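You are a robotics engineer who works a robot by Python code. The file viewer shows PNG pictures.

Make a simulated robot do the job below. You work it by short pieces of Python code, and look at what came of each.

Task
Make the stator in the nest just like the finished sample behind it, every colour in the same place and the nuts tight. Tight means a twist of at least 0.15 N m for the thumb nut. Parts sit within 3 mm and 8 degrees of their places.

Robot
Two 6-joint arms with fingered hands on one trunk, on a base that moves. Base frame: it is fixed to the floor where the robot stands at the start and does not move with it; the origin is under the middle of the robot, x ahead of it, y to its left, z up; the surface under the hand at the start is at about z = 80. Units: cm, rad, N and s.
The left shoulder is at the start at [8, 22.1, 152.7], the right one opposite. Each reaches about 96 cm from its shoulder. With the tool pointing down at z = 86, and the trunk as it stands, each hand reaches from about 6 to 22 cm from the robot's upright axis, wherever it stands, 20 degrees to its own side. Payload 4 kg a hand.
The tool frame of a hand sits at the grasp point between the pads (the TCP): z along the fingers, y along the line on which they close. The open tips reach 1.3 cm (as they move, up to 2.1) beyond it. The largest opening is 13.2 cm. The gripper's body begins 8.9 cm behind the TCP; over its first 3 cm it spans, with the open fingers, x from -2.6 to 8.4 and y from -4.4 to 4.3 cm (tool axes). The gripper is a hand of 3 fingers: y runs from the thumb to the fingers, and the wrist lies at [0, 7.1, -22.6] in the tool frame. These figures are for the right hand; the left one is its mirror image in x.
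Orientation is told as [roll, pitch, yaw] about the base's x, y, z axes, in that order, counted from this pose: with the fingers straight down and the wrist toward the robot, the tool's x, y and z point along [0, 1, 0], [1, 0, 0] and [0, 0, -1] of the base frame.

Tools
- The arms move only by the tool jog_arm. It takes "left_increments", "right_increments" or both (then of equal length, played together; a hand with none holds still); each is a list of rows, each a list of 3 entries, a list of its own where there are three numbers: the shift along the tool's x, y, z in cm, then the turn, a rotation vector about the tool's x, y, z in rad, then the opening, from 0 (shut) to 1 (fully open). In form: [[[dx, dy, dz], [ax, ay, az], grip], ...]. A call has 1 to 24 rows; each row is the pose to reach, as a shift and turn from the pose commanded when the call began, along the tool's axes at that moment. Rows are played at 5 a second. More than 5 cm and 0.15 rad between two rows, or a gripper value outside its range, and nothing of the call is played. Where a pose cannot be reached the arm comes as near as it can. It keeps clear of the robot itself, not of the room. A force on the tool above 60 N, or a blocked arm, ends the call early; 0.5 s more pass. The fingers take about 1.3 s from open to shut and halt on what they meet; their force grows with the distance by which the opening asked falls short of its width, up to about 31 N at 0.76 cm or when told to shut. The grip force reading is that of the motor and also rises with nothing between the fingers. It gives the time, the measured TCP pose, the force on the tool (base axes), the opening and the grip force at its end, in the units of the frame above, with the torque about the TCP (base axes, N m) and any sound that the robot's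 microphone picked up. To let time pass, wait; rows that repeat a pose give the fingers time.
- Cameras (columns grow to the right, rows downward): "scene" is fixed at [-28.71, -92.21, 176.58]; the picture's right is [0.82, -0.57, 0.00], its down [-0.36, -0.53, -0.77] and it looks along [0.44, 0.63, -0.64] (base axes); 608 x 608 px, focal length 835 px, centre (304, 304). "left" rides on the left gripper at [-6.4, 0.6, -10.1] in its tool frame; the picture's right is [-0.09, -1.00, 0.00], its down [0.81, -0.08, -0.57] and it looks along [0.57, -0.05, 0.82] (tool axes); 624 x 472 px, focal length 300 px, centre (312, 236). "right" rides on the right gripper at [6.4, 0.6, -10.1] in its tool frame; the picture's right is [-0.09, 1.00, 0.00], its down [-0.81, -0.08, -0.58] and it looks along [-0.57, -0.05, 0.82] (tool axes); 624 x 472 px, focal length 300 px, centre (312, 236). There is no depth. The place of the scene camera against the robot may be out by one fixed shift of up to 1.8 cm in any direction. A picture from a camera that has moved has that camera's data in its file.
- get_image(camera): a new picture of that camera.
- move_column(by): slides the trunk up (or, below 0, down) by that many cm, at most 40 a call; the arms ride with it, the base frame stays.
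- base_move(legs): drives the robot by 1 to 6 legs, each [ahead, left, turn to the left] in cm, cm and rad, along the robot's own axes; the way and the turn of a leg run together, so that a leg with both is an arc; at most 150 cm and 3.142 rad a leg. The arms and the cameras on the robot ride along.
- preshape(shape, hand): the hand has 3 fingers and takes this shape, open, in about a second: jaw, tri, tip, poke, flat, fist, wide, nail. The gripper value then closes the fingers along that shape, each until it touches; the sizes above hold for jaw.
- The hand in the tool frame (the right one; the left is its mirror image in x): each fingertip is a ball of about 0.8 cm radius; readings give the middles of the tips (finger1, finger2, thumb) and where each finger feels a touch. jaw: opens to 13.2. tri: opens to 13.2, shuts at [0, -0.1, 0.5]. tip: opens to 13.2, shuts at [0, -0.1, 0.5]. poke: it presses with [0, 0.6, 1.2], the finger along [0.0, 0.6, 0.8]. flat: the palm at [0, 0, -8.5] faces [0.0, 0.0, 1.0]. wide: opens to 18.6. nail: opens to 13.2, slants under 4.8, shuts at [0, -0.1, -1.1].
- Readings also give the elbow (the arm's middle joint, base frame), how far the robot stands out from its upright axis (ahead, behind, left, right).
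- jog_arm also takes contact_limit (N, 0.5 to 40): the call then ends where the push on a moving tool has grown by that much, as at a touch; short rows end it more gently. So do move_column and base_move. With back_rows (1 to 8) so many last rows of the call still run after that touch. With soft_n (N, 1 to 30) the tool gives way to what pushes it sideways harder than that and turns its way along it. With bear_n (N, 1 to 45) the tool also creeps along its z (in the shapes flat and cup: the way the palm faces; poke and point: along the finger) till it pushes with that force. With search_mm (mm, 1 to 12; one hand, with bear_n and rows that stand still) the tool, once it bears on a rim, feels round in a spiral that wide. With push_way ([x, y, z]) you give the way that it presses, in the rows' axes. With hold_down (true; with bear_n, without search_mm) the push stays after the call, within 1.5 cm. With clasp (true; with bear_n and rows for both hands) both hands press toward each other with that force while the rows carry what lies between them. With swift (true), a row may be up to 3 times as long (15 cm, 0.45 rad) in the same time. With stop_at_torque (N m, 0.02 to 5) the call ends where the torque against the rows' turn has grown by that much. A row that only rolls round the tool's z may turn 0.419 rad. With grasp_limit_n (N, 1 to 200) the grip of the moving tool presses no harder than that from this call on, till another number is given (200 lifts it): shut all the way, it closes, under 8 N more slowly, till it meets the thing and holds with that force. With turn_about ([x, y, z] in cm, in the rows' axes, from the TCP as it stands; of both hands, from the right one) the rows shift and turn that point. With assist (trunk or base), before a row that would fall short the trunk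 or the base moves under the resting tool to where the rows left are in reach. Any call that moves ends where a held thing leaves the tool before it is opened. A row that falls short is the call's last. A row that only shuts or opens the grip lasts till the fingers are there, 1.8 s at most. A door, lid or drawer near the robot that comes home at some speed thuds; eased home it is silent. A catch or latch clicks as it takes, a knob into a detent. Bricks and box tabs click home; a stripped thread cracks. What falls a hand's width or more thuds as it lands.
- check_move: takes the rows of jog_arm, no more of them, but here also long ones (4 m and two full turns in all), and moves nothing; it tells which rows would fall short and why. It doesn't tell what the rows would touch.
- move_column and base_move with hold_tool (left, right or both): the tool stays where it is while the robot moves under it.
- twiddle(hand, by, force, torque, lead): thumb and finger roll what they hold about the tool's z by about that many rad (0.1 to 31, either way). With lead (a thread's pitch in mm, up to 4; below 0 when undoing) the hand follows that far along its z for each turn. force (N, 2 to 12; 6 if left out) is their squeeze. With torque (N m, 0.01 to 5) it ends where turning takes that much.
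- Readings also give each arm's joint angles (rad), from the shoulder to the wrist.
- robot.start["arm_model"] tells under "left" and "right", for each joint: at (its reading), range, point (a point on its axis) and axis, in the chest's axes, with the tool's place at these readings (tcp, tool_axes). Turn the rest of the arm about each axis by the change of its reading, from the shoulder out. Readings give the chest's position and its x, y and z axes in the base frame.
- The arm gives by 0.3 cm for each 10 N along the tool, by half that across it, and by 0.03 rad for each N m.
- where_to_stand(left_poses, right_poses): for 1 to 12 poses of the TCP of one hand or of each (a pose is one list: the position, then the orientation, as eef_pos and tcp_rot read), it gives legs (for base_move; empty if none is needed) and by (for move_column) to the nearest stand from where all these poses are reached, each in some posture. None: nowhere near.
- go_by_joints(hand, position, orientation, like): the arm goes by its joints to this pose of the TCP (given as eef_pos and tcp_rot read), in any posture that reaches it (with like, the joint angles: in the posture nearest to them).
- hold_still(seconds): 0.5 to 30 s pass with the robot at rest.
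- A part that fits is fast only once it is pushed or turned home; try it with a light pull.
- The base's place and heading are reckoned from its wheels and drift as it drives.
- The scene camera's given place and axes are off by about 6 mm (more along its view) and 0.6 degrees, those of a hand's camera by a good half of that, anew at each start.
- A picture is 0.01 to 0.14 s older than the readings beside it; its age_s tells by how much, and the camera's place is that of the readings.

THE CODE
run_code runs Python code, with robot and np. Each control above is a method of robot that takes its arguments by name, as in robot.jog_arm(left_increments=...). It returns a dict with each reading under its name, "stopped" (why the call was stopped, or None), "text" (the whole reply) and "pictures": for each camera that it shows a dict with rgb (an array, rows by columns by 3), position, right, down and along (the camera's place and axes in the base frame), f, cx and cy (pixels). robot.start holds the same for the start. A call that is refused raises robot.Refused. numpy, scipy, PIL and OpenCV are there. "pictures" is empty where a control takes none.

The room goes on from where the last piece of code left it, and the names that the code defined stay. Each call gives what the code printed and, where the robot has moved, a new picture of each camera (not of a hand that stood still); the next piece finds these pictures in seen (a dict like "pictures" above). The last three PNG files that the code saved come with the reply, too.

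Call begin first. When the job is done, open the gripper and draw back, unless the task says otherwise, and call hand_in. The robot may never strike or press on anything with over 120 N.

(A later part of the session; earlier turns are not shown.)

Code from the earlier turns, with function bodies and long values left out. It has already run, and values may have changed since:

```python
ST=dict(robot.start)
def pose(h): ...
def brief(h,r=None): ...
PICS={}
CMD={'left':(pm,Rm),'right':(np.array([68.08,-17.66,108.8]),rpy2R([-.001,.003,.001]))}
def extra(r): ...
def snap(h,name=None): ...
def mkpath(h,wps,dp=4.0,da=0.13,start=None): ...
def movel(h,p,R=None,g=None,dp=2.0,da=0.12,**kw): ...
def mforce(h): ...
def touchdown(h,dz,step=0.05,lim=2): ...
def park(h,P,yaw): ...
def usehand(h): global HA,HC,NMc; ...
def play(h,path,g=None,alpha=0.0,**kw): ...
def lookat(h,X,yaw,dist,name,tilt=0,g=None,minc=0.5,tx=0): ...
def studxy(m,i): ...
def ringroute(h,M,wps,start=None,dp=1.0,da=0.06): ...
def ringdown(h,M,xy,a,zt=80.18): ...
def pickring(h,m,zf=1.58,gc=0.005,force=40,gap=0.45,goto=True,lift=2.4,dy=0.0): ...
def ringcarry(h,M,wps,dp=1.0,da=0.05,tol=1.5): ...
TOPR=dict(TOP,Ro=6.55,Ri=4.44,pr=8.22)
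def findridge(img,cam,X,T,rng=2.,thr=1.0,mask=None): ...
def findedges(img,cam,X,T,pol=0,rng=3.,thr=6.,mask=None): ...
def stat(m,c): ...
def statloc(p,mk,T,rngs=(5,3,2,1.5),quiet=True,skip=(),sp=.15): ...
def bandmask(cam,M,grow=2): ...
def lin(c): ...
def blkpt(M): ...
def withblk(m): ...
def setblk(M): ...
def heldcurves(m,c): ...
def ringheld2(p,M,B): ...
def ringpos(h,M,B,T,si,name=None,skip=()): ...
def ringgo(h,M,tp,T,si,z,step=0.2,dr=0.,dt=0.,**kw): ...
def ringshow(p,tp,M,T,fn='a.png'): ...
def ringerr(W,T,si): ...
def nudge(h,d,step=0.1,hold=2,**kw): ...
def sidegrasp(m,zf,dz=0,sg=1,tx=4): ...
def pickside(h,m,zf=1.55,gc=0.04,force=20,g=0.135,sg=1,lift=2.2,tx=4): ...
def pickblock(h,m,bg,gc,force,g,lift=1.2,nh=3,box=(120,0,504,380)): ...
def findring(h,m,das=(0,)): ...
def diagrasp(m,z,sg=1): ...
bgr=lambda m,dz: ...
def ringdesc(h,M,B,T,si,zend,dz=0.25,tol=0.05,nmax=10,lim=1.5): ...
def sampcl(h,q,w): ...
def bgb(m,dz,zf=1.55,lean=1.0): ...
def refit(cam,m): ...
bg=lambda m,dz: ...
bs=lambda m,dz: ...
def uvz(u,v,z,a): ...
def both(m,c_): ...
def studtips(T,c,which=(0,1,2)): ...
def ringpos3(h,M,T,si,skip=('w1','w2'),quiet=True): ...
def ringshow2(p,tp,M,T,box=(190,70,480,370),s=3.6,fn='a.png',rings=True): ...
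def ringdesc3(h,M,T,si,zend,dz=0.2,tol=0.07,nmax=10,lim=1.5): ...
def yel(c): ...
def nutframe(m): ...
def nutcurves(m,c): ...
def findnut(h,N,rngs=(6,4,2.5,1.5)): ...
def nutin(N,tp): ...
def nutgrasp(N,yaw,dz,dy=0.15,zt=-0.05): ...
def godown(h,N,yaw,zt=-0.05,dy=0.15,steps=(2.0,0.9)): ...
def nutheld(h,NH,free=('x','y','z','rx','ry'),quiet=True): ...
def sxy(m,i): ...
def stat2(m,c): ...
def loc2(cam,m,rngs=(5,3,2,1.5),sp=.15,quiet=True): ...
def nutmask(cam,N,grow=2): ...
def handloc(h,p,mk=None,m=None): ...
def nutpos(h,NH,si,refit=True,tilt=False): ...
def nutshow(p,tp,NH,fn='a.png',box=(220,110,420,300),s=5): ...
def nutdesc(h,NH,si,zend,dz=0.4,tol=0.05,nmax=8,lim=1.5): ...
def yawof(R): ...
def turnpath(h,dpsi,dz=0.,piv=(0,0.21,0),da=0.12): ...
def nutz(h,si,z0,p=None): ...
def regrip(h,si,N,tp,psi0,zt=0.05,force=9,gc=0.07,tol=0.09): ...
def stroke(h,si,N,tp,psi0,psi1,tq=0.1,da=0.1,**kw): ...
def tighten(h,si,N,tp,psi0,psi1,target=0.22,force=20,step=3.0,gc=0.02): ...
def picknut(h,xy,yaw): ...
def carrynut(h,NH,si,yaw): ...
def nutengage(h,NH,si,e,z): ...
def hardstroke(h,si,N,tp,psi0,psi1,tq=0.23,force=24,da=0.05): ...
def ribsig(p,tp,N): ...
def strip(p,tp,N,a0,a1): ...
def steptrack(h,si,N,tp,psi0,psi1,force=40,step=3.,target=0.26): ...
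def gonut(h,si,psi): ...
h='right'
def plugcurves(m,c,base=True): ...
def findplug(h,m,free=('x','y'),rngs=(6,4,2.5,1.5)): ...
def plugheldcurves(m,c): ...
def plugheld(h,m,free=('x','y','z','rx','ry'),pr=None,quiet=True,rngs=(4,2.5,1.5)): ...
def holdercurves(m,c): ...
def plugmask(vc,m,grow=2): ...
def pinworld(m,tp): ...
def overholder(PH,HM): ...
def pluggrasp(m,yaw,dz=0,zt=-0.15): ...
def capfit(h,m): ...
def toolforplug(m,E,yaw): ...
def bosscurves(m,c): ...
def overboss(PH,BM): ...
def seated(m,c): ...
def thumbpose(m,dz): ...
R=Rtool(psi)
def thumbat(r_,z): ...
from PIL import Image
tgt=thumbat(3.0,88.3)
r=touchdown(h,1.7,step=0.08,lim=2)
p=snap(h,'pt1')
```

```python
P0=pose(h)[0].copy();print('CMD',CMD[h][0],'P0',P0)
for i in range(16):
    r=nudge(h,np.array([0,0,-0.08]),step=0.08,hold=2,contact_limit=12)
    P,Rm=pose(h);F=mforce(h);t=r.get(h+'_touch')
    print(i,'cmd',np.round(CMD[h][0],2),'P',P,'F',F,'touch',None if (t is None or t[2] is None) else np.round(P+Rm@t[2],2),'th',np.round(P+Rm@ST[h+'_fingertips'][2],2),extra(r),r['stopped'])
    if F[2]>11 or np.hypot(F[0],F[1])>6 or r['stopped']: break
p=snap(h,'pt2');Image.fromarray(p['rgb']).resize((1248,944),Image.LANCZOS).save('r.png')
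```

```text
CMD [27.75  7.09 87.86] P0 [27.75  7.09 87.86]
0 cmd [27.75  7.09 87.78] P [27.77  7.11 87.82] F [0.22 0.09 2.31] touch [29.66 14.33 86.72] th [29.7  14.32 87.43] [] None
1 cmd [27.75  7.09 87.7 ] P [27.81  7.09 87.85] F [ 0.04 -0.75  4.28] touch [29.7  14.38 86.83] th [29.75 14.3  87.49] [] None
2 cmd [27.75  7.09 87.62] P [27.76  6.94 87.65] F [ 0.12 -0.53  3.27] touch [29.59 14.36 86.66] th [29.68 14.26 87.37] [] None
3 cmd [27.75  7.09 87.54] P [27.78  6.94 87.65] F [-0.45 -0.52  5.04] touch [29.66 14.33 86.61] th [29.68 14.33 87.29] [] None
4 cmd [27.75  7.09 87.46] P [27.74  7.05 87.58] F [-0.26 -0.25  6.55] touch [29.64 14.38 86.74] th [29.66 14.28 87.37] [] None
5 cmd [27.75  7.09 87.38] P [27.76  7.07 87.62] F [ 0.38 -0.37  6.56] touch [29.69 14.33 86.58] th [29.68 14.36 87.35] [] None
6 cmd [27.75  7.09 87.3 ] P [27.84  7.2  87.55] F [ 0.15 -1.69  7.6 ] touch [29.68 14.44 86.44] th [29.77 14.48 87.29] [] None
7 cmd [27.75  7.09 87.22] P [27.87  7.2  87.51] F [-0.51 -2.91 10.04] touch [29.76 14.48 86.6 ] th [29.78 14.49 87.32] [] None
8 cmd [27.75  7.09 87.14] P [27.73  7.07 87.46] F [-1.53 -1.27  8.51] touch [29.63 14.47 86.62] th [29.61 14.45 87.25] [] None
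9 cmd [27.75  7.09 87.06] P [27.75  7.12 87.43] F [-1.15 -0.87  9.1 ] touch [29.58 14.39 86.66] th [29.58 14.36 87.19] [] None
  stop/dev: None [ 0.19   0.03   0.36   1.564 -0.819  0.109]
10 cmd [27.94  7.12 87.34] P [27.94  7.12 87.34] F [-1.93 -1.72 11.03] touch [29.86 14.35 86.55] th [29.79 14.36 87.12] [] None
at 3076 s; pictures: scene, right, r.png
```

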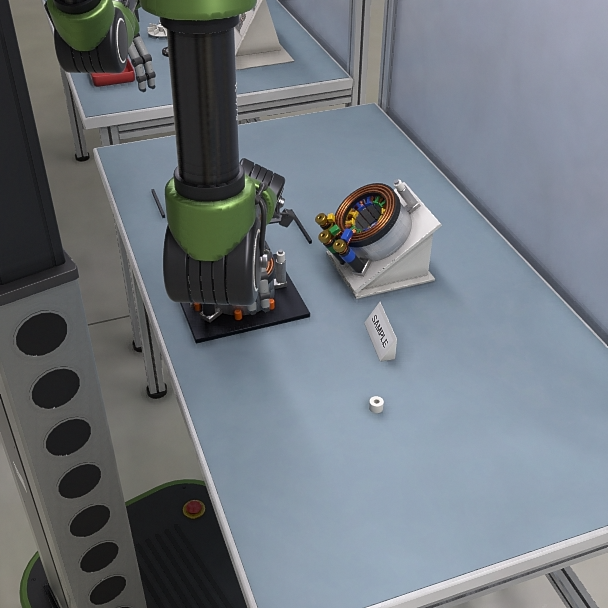

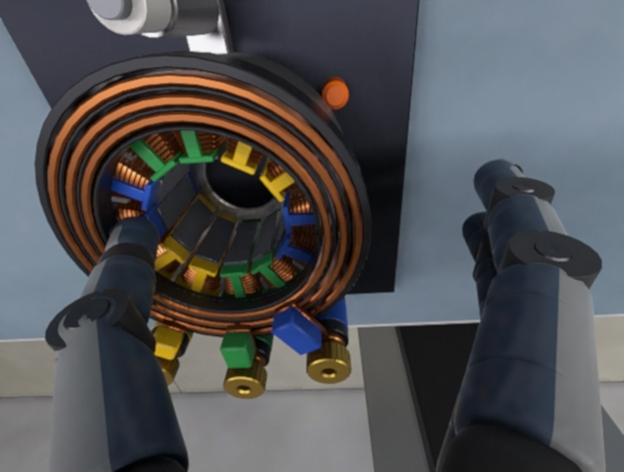

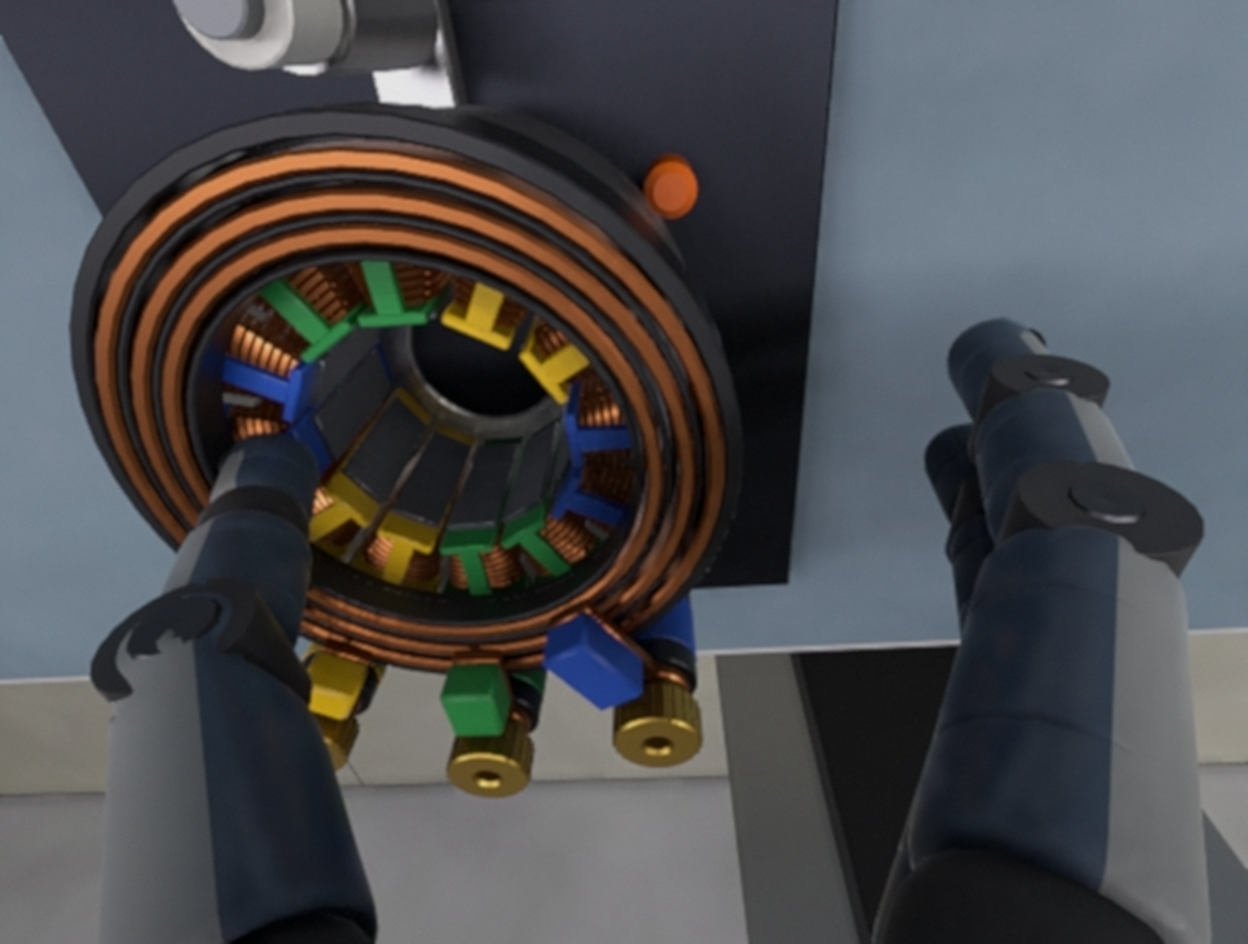

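```python
for i in range(10):
    r=nudge(h,np.array([0,0,-0.08]),step=0.08,hold=2,contact_limit=12)
    P,Rm=pose(h);F=mforce(h);t=r.get(h+'_touch')
    print(i,'cmd',np.round(CMD[h][0],2),'P',P,'F',F,'touch',None if (t is None or t[2] is None) else np.round(P+Rm@t[2],2),'th',np.round(P+Rm@ST[h+'_fingertips'][2],2),extra(r),r['stopped'])
    if F[2]>17 or np.hypot(F[0],F[1])>7 or r['stopped']: break
p=snap(h,'pt3');Image.fromarray(p['rgb']).resize((1248,944),Image.LANCZOS).save('r.png')
r=nudge(h,np.array([0,0,1.6]),step=0.2,hold=3);brief(h);print(extra(r),CMD[h][0])
```

```text
0 cmd [27.94  7.12 87.26] P [27.92  7.12 87.33] F [-1.68 -1.74 12.03] touch [29.82 14.4  86.58] th [29.75 14.36 87.15] [] None
1 cmd [27.94  7.12 87.18] P [27.9   7.15 87.29] F [-1.23 -2.02 13.45] touch [29.73 14.53 86.51] th [29.75 14.39 87.11] [] None
2 cmd [27.94  7.12 87.1 ] P [27.85  7.25 87.36] F [-1.2  -2.39 13.43] touch [29.77 14.58 86.59] th [29.7  14.49 87.18] [] None
3 cmd [27.94  7.12 87.02] P [27.85  7.26 87.32] F [-1.47 -2.52 14.91] touch [29.77 14.57 86.61] th [29.69 14.5  87.18] [] None
4 cmd [27.94  7.12 86.94] P [27.93  7.28 87.32] F [-1.83 -3.58 16.78] touch [29.93 14.74 86.66] th [29.78 14.52 87.21] [] None
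5 cmd [27.94  7.12 86.86] P [27.94  7.28 87.31] F [-1.71 -3.   16.83] touch [29.87 14.69 86.64] th [29.79 14.52 87.2 ] [] None
6 cmd [27.94  7.12 86.78] P [27.93  7.24 87.28] F [-0.78 -2.78 16.99] touch [29.81 14.64 86.66] th [29.85 14.6  87.23] [] None
7 cmd [27.94  7.12 86.7 ] P [27.81  7.31 87.26] F [-1.21 -3.63 18.96] touch [29.75 14.62 86.64] th [29.73 14.58 87.27] [] None
  stop/dev: None [-0.16  -0.16  -0.6   -1.317  0.399 -0.056]
right t 3085.5 pos [27.78, 6.96, 87.7] rpy [   0.2    0.2 -104.5] F [-0.9, -0.6, 2.0] M [0.12, -0.02, -0.01] w 13.15 gf 0.0 stop None
[] [27.78  6.96 87.7 ]
at 3086 s; pictures: scene, right, r.png
```

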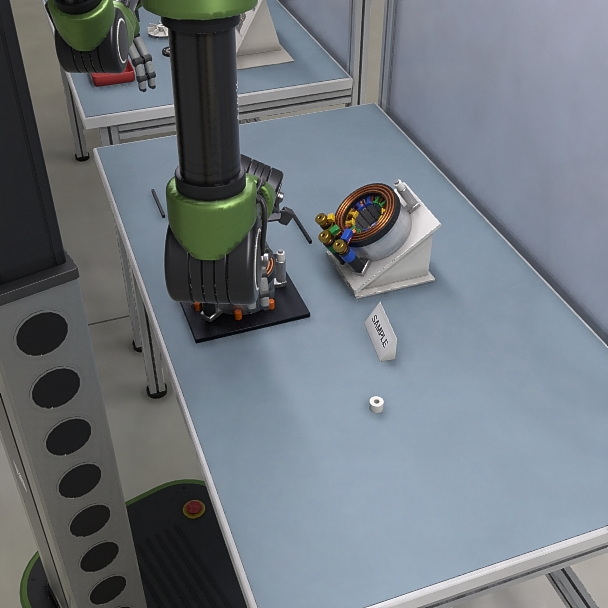

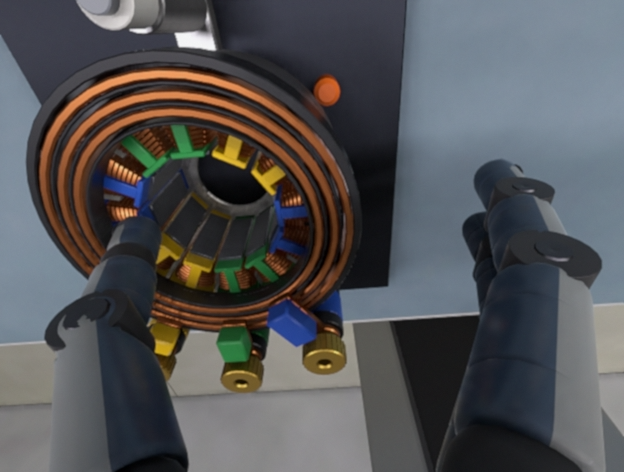

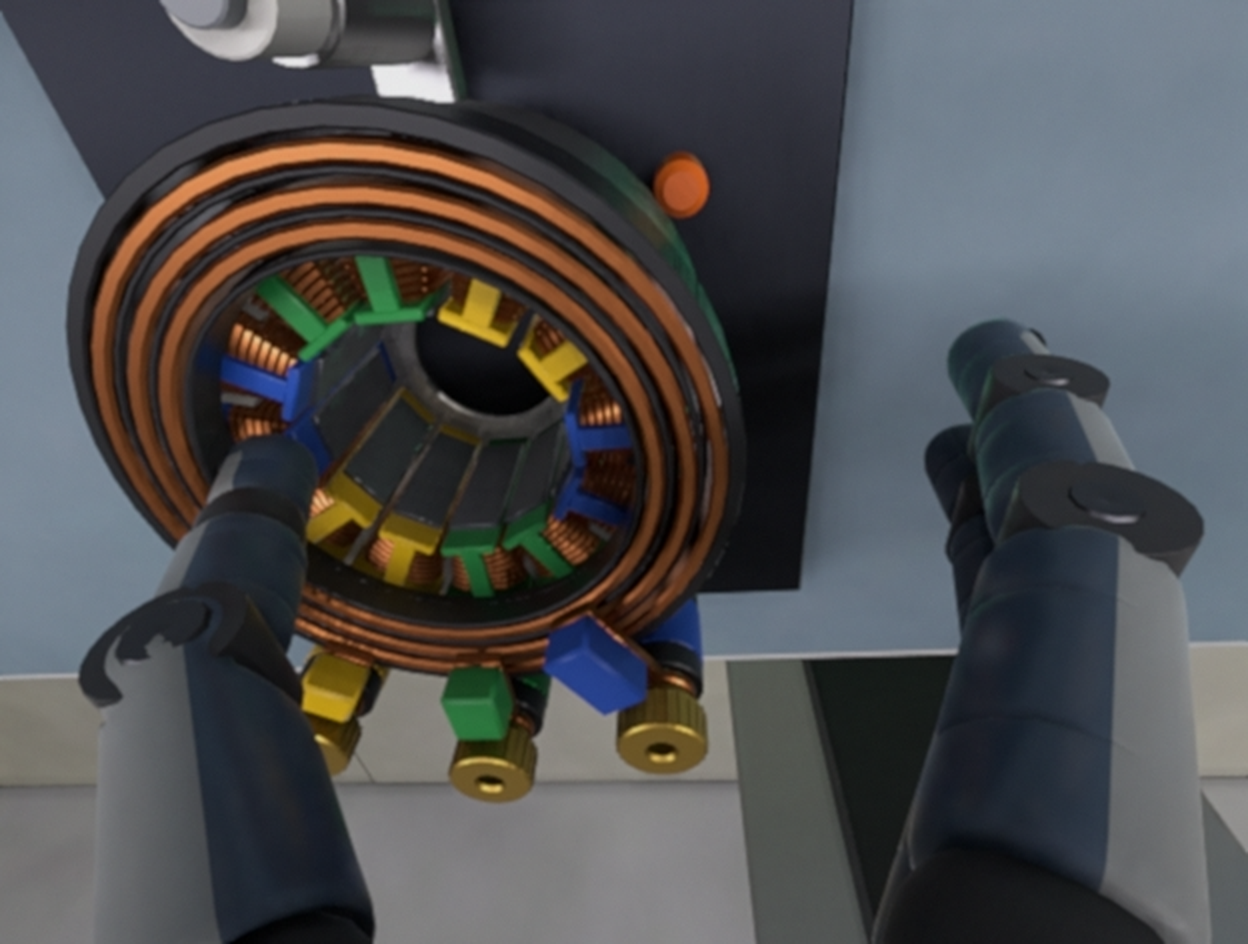

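```python
r=nudge(h,np.array([0,0,3.0]),step=0.4,hold=1);brief(h)
r=movel(h,CMD[h][0]+[0,0,7.0],R,dp=1.5);brief(h)
import types
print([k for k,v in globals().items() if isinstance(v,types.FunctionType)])
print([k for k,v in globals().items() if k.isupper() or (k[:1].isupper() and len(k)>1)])
print(list(PICS.keys())[:60])
```

```text
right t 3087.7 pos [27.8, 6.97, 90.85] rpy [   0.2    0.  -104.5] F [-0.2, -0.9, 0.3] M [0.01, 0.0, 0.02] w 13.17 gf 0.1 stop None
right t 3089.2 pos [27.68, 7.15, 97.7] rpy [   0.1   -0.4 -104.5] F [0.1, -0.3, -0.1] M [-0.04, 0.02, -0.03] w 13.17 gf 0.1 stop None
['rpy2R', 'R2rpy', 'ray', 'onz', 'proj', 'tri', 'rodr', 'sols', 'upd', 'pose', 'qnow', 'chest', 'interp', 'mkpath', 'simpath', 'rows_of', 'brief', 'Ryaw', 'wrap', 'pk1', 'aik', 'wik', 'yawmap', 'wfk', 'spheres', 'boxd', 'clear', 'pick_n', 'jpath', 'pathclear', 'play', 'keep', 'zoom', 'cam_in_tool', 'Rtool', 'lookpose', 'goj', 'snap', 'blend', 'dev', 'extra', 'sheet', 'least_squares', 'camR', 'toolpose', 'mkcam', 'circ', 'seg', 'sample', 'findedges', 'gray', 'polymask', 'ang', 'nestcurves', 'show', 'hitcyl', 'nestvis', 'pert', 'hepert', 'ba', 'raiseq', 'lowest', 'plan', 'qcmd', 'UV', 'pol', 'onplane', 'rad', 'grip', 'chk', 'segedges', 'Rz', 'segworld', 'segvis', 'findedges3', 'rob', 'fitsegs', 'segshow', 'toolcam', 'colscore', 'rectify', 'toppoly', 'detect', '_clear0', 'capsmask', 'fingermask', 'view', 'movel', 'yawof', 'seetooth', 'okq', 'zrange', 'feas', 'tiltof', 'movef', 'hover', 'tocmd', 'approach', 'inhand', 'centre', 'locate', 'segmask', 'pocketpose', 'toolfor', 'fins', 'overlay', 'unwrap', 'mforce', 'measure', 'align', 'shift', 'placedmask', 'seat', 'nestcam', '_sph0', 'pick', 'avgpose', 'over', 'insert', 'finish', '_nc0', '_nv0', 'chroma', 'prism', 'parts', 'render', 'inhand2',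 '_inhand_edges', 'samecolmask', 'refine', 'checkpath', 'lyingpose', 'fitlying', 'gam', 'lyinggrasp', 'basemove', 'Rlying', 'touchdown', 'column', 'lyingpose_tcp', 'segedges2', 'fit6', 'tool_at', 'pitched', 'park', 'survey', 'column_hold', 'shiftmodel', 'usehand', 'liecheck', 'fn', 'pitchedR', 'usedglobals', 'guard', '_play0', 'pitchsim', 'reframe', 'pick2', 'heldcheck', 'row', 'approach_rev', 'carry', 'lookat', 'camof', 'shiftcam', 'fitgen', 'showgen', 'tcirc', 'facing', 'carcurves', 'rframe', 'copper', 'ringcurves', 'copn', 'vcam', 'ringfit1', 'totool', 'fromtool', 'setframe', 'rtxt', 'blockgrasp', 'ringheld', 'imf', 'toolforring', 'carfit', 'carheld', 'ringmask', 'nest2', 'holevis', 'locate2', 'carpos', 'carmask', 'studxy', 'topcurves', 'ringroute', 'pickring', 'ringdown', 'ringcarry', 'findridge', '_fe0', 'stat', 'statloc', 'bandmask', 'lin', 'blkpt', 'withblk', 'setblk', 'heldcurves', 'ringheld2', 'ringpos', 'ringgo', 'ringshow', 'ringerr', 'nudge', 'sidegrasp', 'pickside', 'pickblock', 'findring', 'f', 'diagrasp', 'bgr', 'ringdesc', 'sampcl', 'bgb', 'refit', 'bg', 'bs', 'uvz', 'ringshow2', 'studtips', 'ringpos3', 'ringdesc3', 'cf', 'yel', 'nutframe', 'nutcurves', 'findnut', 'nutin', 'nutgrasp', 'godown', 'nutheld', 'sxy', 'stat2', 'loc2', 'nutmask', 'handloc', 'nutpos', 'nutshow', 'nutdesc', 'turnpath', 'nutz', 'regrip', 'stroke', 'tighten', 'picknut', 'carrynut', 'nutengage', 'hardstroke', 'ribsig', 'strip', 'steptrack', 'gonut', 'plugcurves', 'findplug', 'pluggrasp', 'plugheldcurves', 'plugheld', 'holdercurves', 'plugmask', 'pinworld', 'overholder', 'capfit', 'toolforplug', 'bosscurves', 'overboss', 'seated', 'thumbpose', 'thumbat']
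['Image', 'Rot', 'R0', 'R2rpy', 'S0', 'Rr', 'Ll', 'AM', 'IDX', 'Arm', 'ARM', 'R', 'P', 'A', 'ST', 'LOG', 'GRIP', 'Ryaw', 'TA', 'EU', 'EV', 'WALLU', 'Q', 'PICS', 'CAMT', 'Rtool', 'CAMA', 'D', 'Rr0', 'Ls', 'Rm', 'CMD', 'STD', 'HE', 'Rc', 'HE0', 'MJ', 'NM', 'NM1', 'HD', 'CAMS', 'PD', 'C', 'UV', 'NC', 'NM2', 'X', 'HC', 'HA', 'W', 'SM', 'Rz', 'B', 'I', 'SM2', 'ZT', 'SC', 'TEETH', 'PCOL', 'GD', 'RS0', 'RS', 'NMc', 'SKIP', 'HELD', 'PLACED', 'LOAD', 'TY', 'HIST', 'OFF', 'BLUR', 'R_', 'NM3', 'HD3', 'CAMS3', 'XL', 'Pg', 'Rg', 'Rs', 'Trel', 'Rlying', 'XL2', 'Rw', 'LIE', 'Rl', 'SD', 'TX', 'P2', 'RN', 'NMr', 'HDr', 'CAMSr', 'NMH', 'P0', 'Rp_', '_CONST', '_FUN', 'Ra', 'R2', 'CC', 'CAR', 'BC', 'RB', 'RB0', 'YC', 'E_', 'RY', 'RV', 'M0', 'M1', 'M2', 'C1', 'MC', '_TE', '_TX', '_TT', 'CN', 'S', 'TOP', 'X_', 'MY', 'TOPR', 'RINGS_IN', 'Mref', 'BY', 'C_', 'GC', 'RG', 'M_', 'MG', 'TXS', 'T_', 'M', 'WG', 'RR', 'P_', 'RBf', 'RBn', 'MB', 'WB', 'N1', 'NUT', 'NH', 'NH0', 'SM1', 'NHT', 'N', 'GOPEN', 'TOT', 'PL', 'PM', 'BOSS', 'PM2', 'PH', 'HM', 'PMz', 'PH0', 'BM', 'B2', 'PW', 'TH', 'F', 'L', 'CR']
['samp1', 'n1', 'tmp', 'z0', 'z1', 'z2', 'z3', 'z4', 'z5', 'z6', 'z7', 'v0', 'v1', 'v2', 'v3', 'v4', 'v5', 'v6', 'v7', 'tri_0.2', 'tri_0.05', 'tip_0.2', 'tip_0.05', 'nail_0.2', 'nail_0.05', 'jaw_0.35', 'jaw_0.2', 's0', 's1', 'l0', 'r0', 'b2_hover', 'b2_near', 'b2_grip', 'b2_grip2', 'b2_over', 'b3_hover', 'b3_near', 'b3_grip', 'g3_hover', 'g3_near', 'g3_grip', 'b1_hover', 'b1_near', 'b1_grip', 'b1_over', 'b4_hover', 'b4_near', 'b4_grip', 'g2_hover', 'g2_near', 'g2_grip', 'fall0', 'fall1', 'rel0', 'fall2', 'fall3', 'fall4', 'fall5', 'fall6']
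at 3089 s; pictures: scene, right
```

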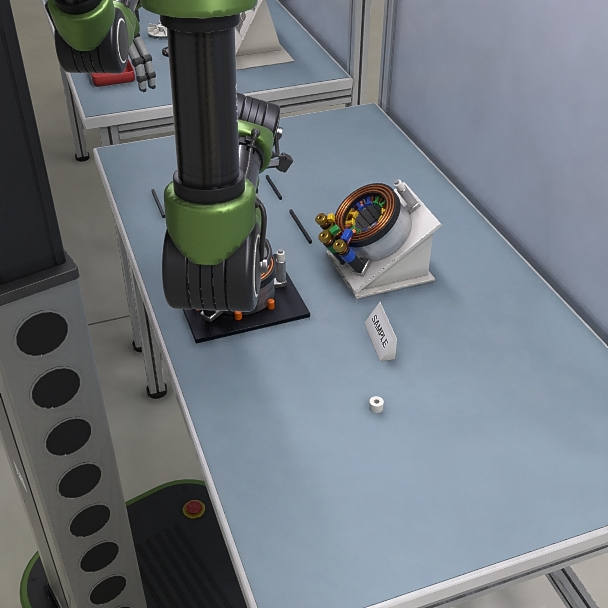

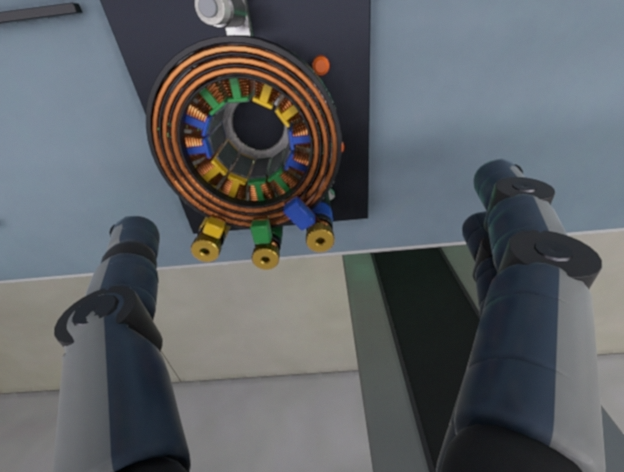

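```python
for k in ('ZT','NM','NM3','NMr','SD','TOP','TOPR','CAR','SM','SM2','TEETH','PLACED','PCOL'):
    s=repr(globals()[k]);print(k,s[:700])
print([k for k in PICS if k.startswith('s')])
for k in ('samp1','sA'):
    p=PICS[k];print(k,p['position'],p['along'])
    Image.fromarray(p['rgb']).resize((1248,944),Image.LANCZOS).save(k+'.png')
```

```text
ZT 80.05
NM {'x': 29.2, 'y': 11.15, 'zr': 86.7, 'Ro': 6.13, 'Ri': 5.65, 'zf': 81.7, 'Rh': 2.2, 'a': np.float64(-0.2583087292951608), 'rb': 7.78, 'zb': 86.9, 'Rb': 0.85, 'ap': np.float64(0.5934119456780721), 'rp': 8.05, 'zp': 88.1, 'Rp': 1.05, 'nx': 28.87, 'ny': 11.22, 'zn': 81.25, 'na': np.float64(-0.2583087292951608), 'hu': 10.2, 'hv': 9.37}
NM3 {'x': np.float64(29.218106426787852), 'y': np.float64(11.206249112622976), 'zr': np.float64(86.84010011612997), 'Ro': np.float64(6.030369541785942), 'Ri': np.float64(5.695568881923075), 'zf': np.float64(81.45466927345659), 'Rh': np.float64(2.2452645793086425), 'a': np.float64(-0.2555849611274862), 'rb': np.float64(7.804934967824298), 'zb': np.float64(86.61904939950062), 'Rb': np.float64(0.8630066163129496), 'ap': np.float64(0.5934119456780721), 'rp': 8.1, 'zp': 88.0, 'Rp': 1.05, 'nx': np.float64(28.840926624055946), 'ny': np.float64(11.313508065755236), 'zn': np.float64(80.97109574686993), 'na': np.float64(-0.2554586033372946), 'hu': np.float64(10.38488486483171), 'hv': np.float64(9.49269291
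NMr {'x': np.float64(28.937544163741165), 'y': np.float64(11.283489343446726), 'zr': np.float64(86.84010011612997), 'Ro': np.float64(6.063305104257156), 'Ri': np.float64(5.695568881923075), 'zf': np.float64(81.45466927345659), 'Rh': np.float64(2.2218272213510843), 'a': np.float64(-0.25347618718136505), 'rb': np.float64(7.804934967824298), 'zb': np.float64(86.61904939950062), 'Rb': np.float64(0.880161775746465), 'ap': np.float64(0.5934119456780721), 'rp': 8.1, 'zp': 88.0, 'Rp': 1.05, 'nx': np.float64(28.581974991038287), 'ny': np.float64(11.414772710848501), 'zn': np.float64(80.97109574686993), 'na': np.float64(-0.2493667788286827), 'hu': np.float64(10.38488486483171), 'hv': np.float64(9.49269291
SD array([ 10.483, -23.369,   0.   ])
TOP {'x': np.float64(28.888106426787854), 'y': np.float64(11.116249112622976), 'z': np.float64(86.28240521042281), 'Ro': np.float64(6.505526944599499), 'Ri': np.float64(4.442572724200549), 'H': np.float64(1.4980144195354475), 'hb': np.float64(0.5695530038679971), 'a': 0.0, 'rx': np.float64(-0.001042940503691921), 'ry': np.float64(-0.0066684453296304656), 'cx': np.float64(0.011213283926344323), 'cy': np.float64(0.02602039632482916), 'px': 0.0, 'py': 0.0, 'pa': np.float64(0.0016080924896122422), 'pd': np.float64(0.5768170356402124), 'pr': np.float64(8.185633135897303), 'pz': np.float64(87.94774068608093), 'pR': np.float64(1.0752585483280102), 'sr': np.float64(0.2762369978604226), 'w1': 5.1, 'w2': 
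TOPR {'x': np.float64(28.888106426787854), 'y': np.float64(11.116249112622976), 'z': 86.25, 'Ro': 6.55, 'Ri': 4.44, 'H': np.float64(1.4980144195354475), 'hb': 0.57, 'a': 0.0, 'rx': np.float64(-0.001042940503691921), 'ry': np.float64(-0.0066684453296304656), 'cx': np.float64(0.011213283926344323), 'cy': np.float64(0.02602039632482916), 'px': 0.0, 'py': 0.0, 'pa': np.float64(0.0016080924896122422), 'pd': np.float64(0.5768170356402124), 'pr': 8.22, 'pz': np.float64(87.94774068608093), 'pR': np.float64(1.0752585483280102), 'sr': np.float64(0.2762369978604226), 'w1': 5.1, 'w2': 5.7}
CAR {'x': np.float64(16.05642368144669), 'y': np.float64(-37.46400545593927), 'z': 80.05, 'Ro': np.float64(6.564245073673333), 'Ri': np.float64(4.4348542077748725), 'H': np.float64(1.4980144195354475), 'hb': np.float64(0.5695530038679971), 'a': 0.0, 'rx': 0.0, 'ry': 0.0}
SM {'zt': np.float64(89.13332269235818), 'rt': np.float64(0.18417562306822052), 'ze': np.float64(88.16683162034401), 're': np.float64(0.8654079593553787), 'cx': np.float64(28.889354666666918), 'cy': np.float64(11.142868508075574), 'zc': 87.78, 'Ro': np.float64(6.520758619223958), 'Ri': 4.44, 'hb': np.float64(86.78893182173756), 'pz': 87.95, 'pR': np.float64(1.0862128346153548), 'zb': np.float64(87.2910719257583), 'zb2': np.float64(85.44563365508647), 'sr': np.float64(0.2792139378811253), 'dx': 0.0, 'dy': 0.0, 'dz': 0.0, 'sx0': np.float64(20.979838587023323), 'sy0': np.float64(13.182920975724187), 'ex0': np.float64(-0.03827784395291631), 'ey0': np.float64(0.004145256841292616), 'sx1': np.float64
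SM2 {'xa': np.float64(1.3568779064064105), 'xc': np.float64(1.1665932092262679), 'wb': np.float64(1.3337901710370244), 'xy': np.float64(0.700251579297708), 'wy': np.float64(1.2091661823670254), 'xf': np.float64(0.4831470643097645), 'wf': np.float64(1.1199654242394077), 'wr': np.float64(0.24274810251441492), 'x1': np.float64(-1.048791853751082), 'x0': np.float64(-1.2491490262721923), 'wi': np.float64(0.6310187779357509), 'xs': np.float64(-1.3659529478746364), 'ws': np.float64(0.6628743001584325), 'H': np.float64(5.201320035284027), 'cap': np.float64(0.6832431559115906)}
TEETH {'g1': ('G', np.float64(26.03436267283328), np.float64(43.850830694345305), np.float64(-92.33282420191775)), 'g2': ('G', np.float64(24.464921857285123), np.float64(31.452627257286263), np.float64(87.66304011447578)), 'g3': ('G', np.float64(35.645919945252174), np.float64(25.07920492142944), np.float64(79.09243337199275)), 'g4': ('G', np.float64(69.8175422774538), np.float64(0.29243066532812084), np.float64(-121.29135955371451)), 'b1': ('B', np.float64(39.536842453761686), np.float64(41.657176303286285), np.float64(-160.118745289156)), 'b2': ('B', np.float64(29.60442047969012), np.float64(26.61328607561025), np.float64(43.668203172693644)), 'b3': ('B', np.float64(24.951536249388433), np.float
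PLACED {240: 'B', 270: 'B', 0: 'G', 90: 'B', 60: 'B', 210: 'G', 30: 'G', 330: 'Y', 300: 'Y', 120: 'Y', 150: 'Y', 180: 'G'}
PCOL {0: 'G', 30: 'G', 60: 'B', 90: 'B', 120: 'Y', 150: 'Y', 180: 'G', 210: 'G', 240: 'B', 270: 'B', 300: 'Y', 330: 'Y'}
['samp1', 's0', 's1', 'sA']
samp1 [ 35.23  10.97 114.16] [ 0.568 -0.09  -0.818]
sA [ 57.81  29.2  100.95] [-0.183 -0.922 -0.34 ]
at 3089 s; pictures: samp1.png, sA.png
```

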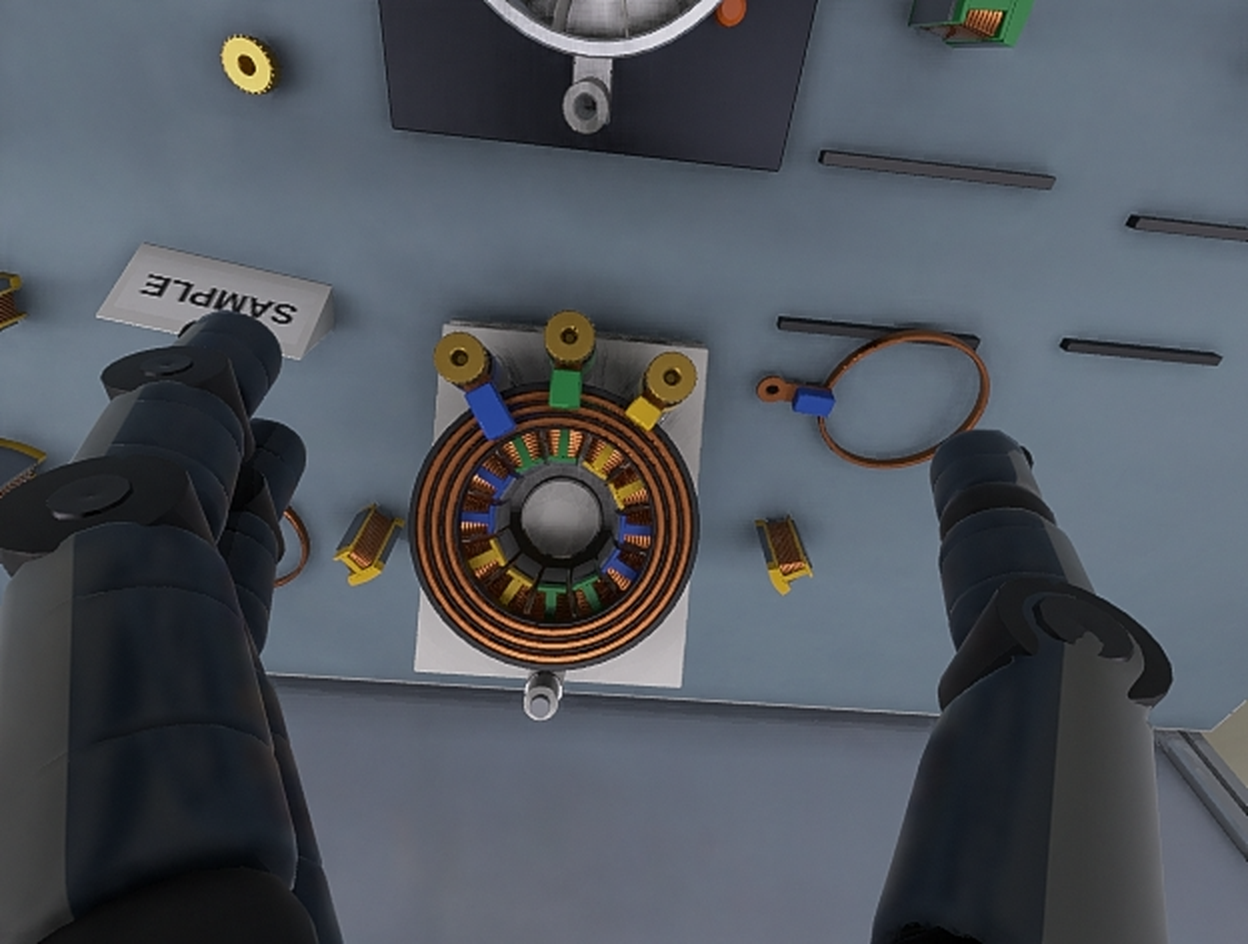

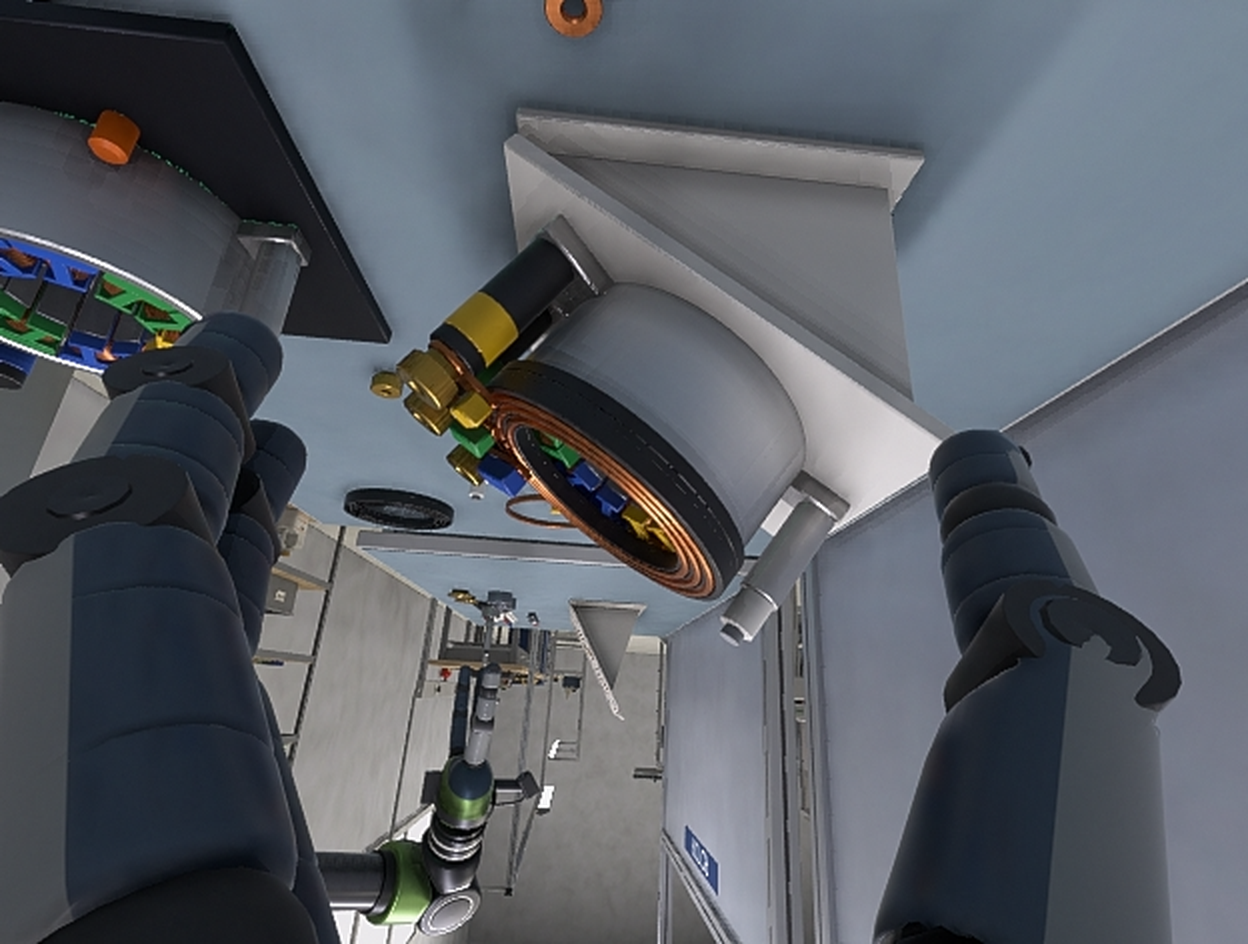

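```python
r=movel(h,CMD[h][0]+[0,0,3.0],R,dp=1.5);brief(h)
park('right',(38,-48,100),40);brief('right');brief('left')
p=snap('scene','final0')
im=Image.fromarray(p['rgb']).crop((150,160,460,370)).resize((1860,1260),Image.LANCZOS);im.save('s.png')
```

```text
right t 3090.1 pos [27.76, 6.99, 100.65] rpy [   0.1   -0.4 -104.5] F [-0.5, 0.8, -0.3] M [0.02, 0.02, 0.0] w 13.17 gf 0.1 stop None
right t 3097.7 pos [38.27, -47.93, 100.51] rpy [-0.2  0.  40. ] F [-0.5, 0.3, -0.9] M [-0.01, 0.0, 0.01] w 13.17 gf 0.1 stop None
left t 3097.7 pos [35.89, 67.97, 99.99] rpy [  0.2   0.1 -80. ] F [0.5, 0.2, -0.9] M [0.0, 0.01, -0.04] w 12.0 gf 0.0 stop None
at 3098 s; pictures: scene, right, s.png
```

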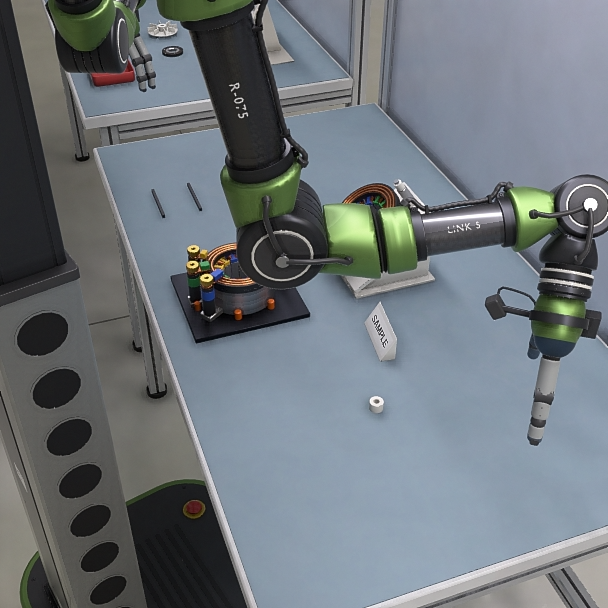

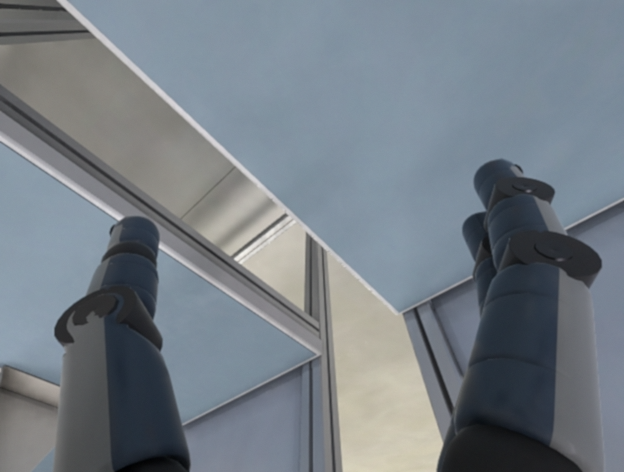

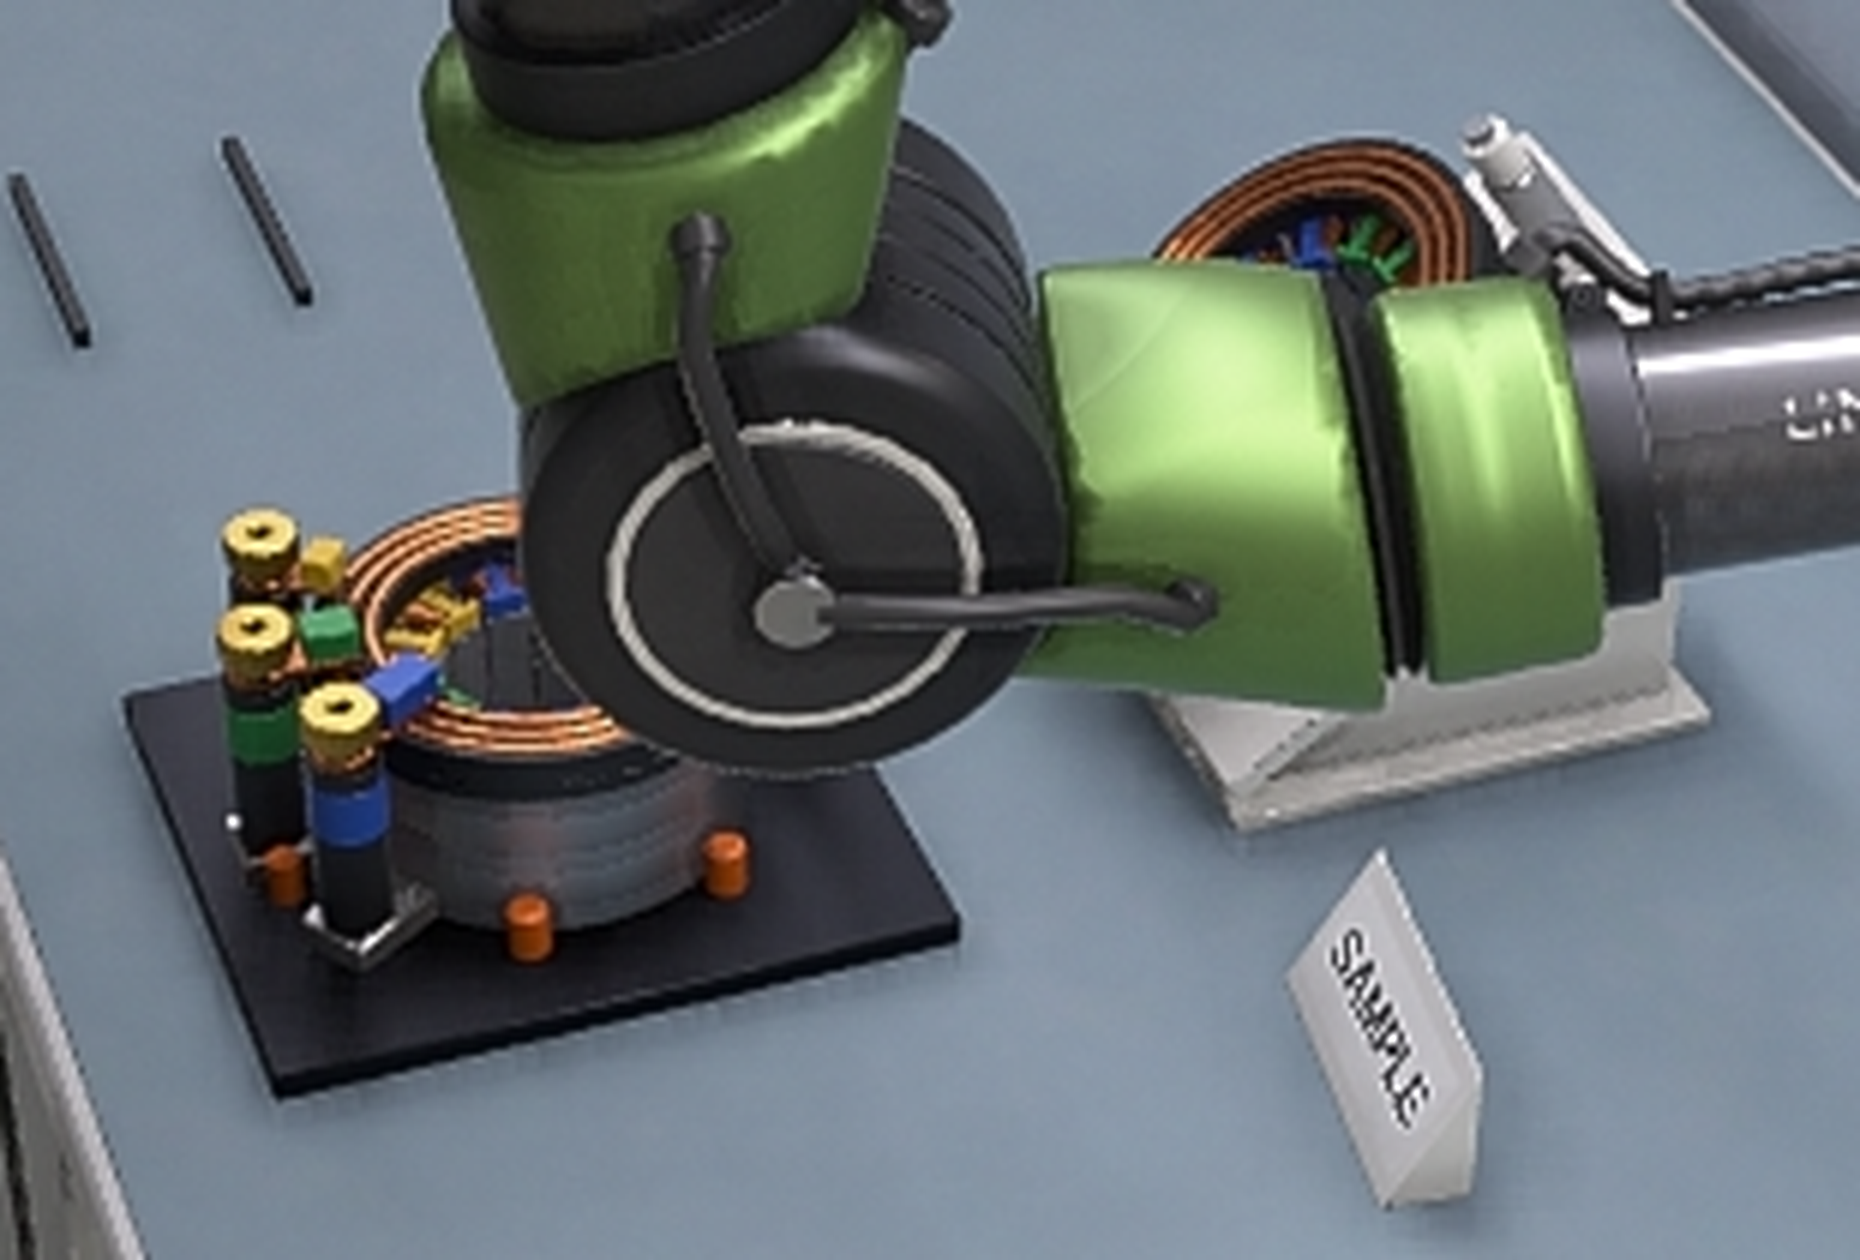

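```python
h='left';usehand('left')
p,cam=lookat('left',np.array([28.9,11.2,87.0]),-105,24,'finalL')
brief('left')
a=Image.fromarray(PICS['finalL']['rgb']);a.resize((1248,944),Image.LANCZOS).save('l.png')
s0=Image.fromarray(robot.start['pictures']['scene']['rgb']);s0.resize((1216,1216),Image.LANCZOS).save('start.png')
```

```text
left t 3102.7 pos [21.93, 12.47, 96.59] rpy [   0.3    0.2 -105.1] F [-0.6, -0.1, -0.1] M [-0.06, -0.01, -0.02] w 12.0 gf 0.0 stop None
at 3103 s; pictures: scene, left, l.png, start.png
```

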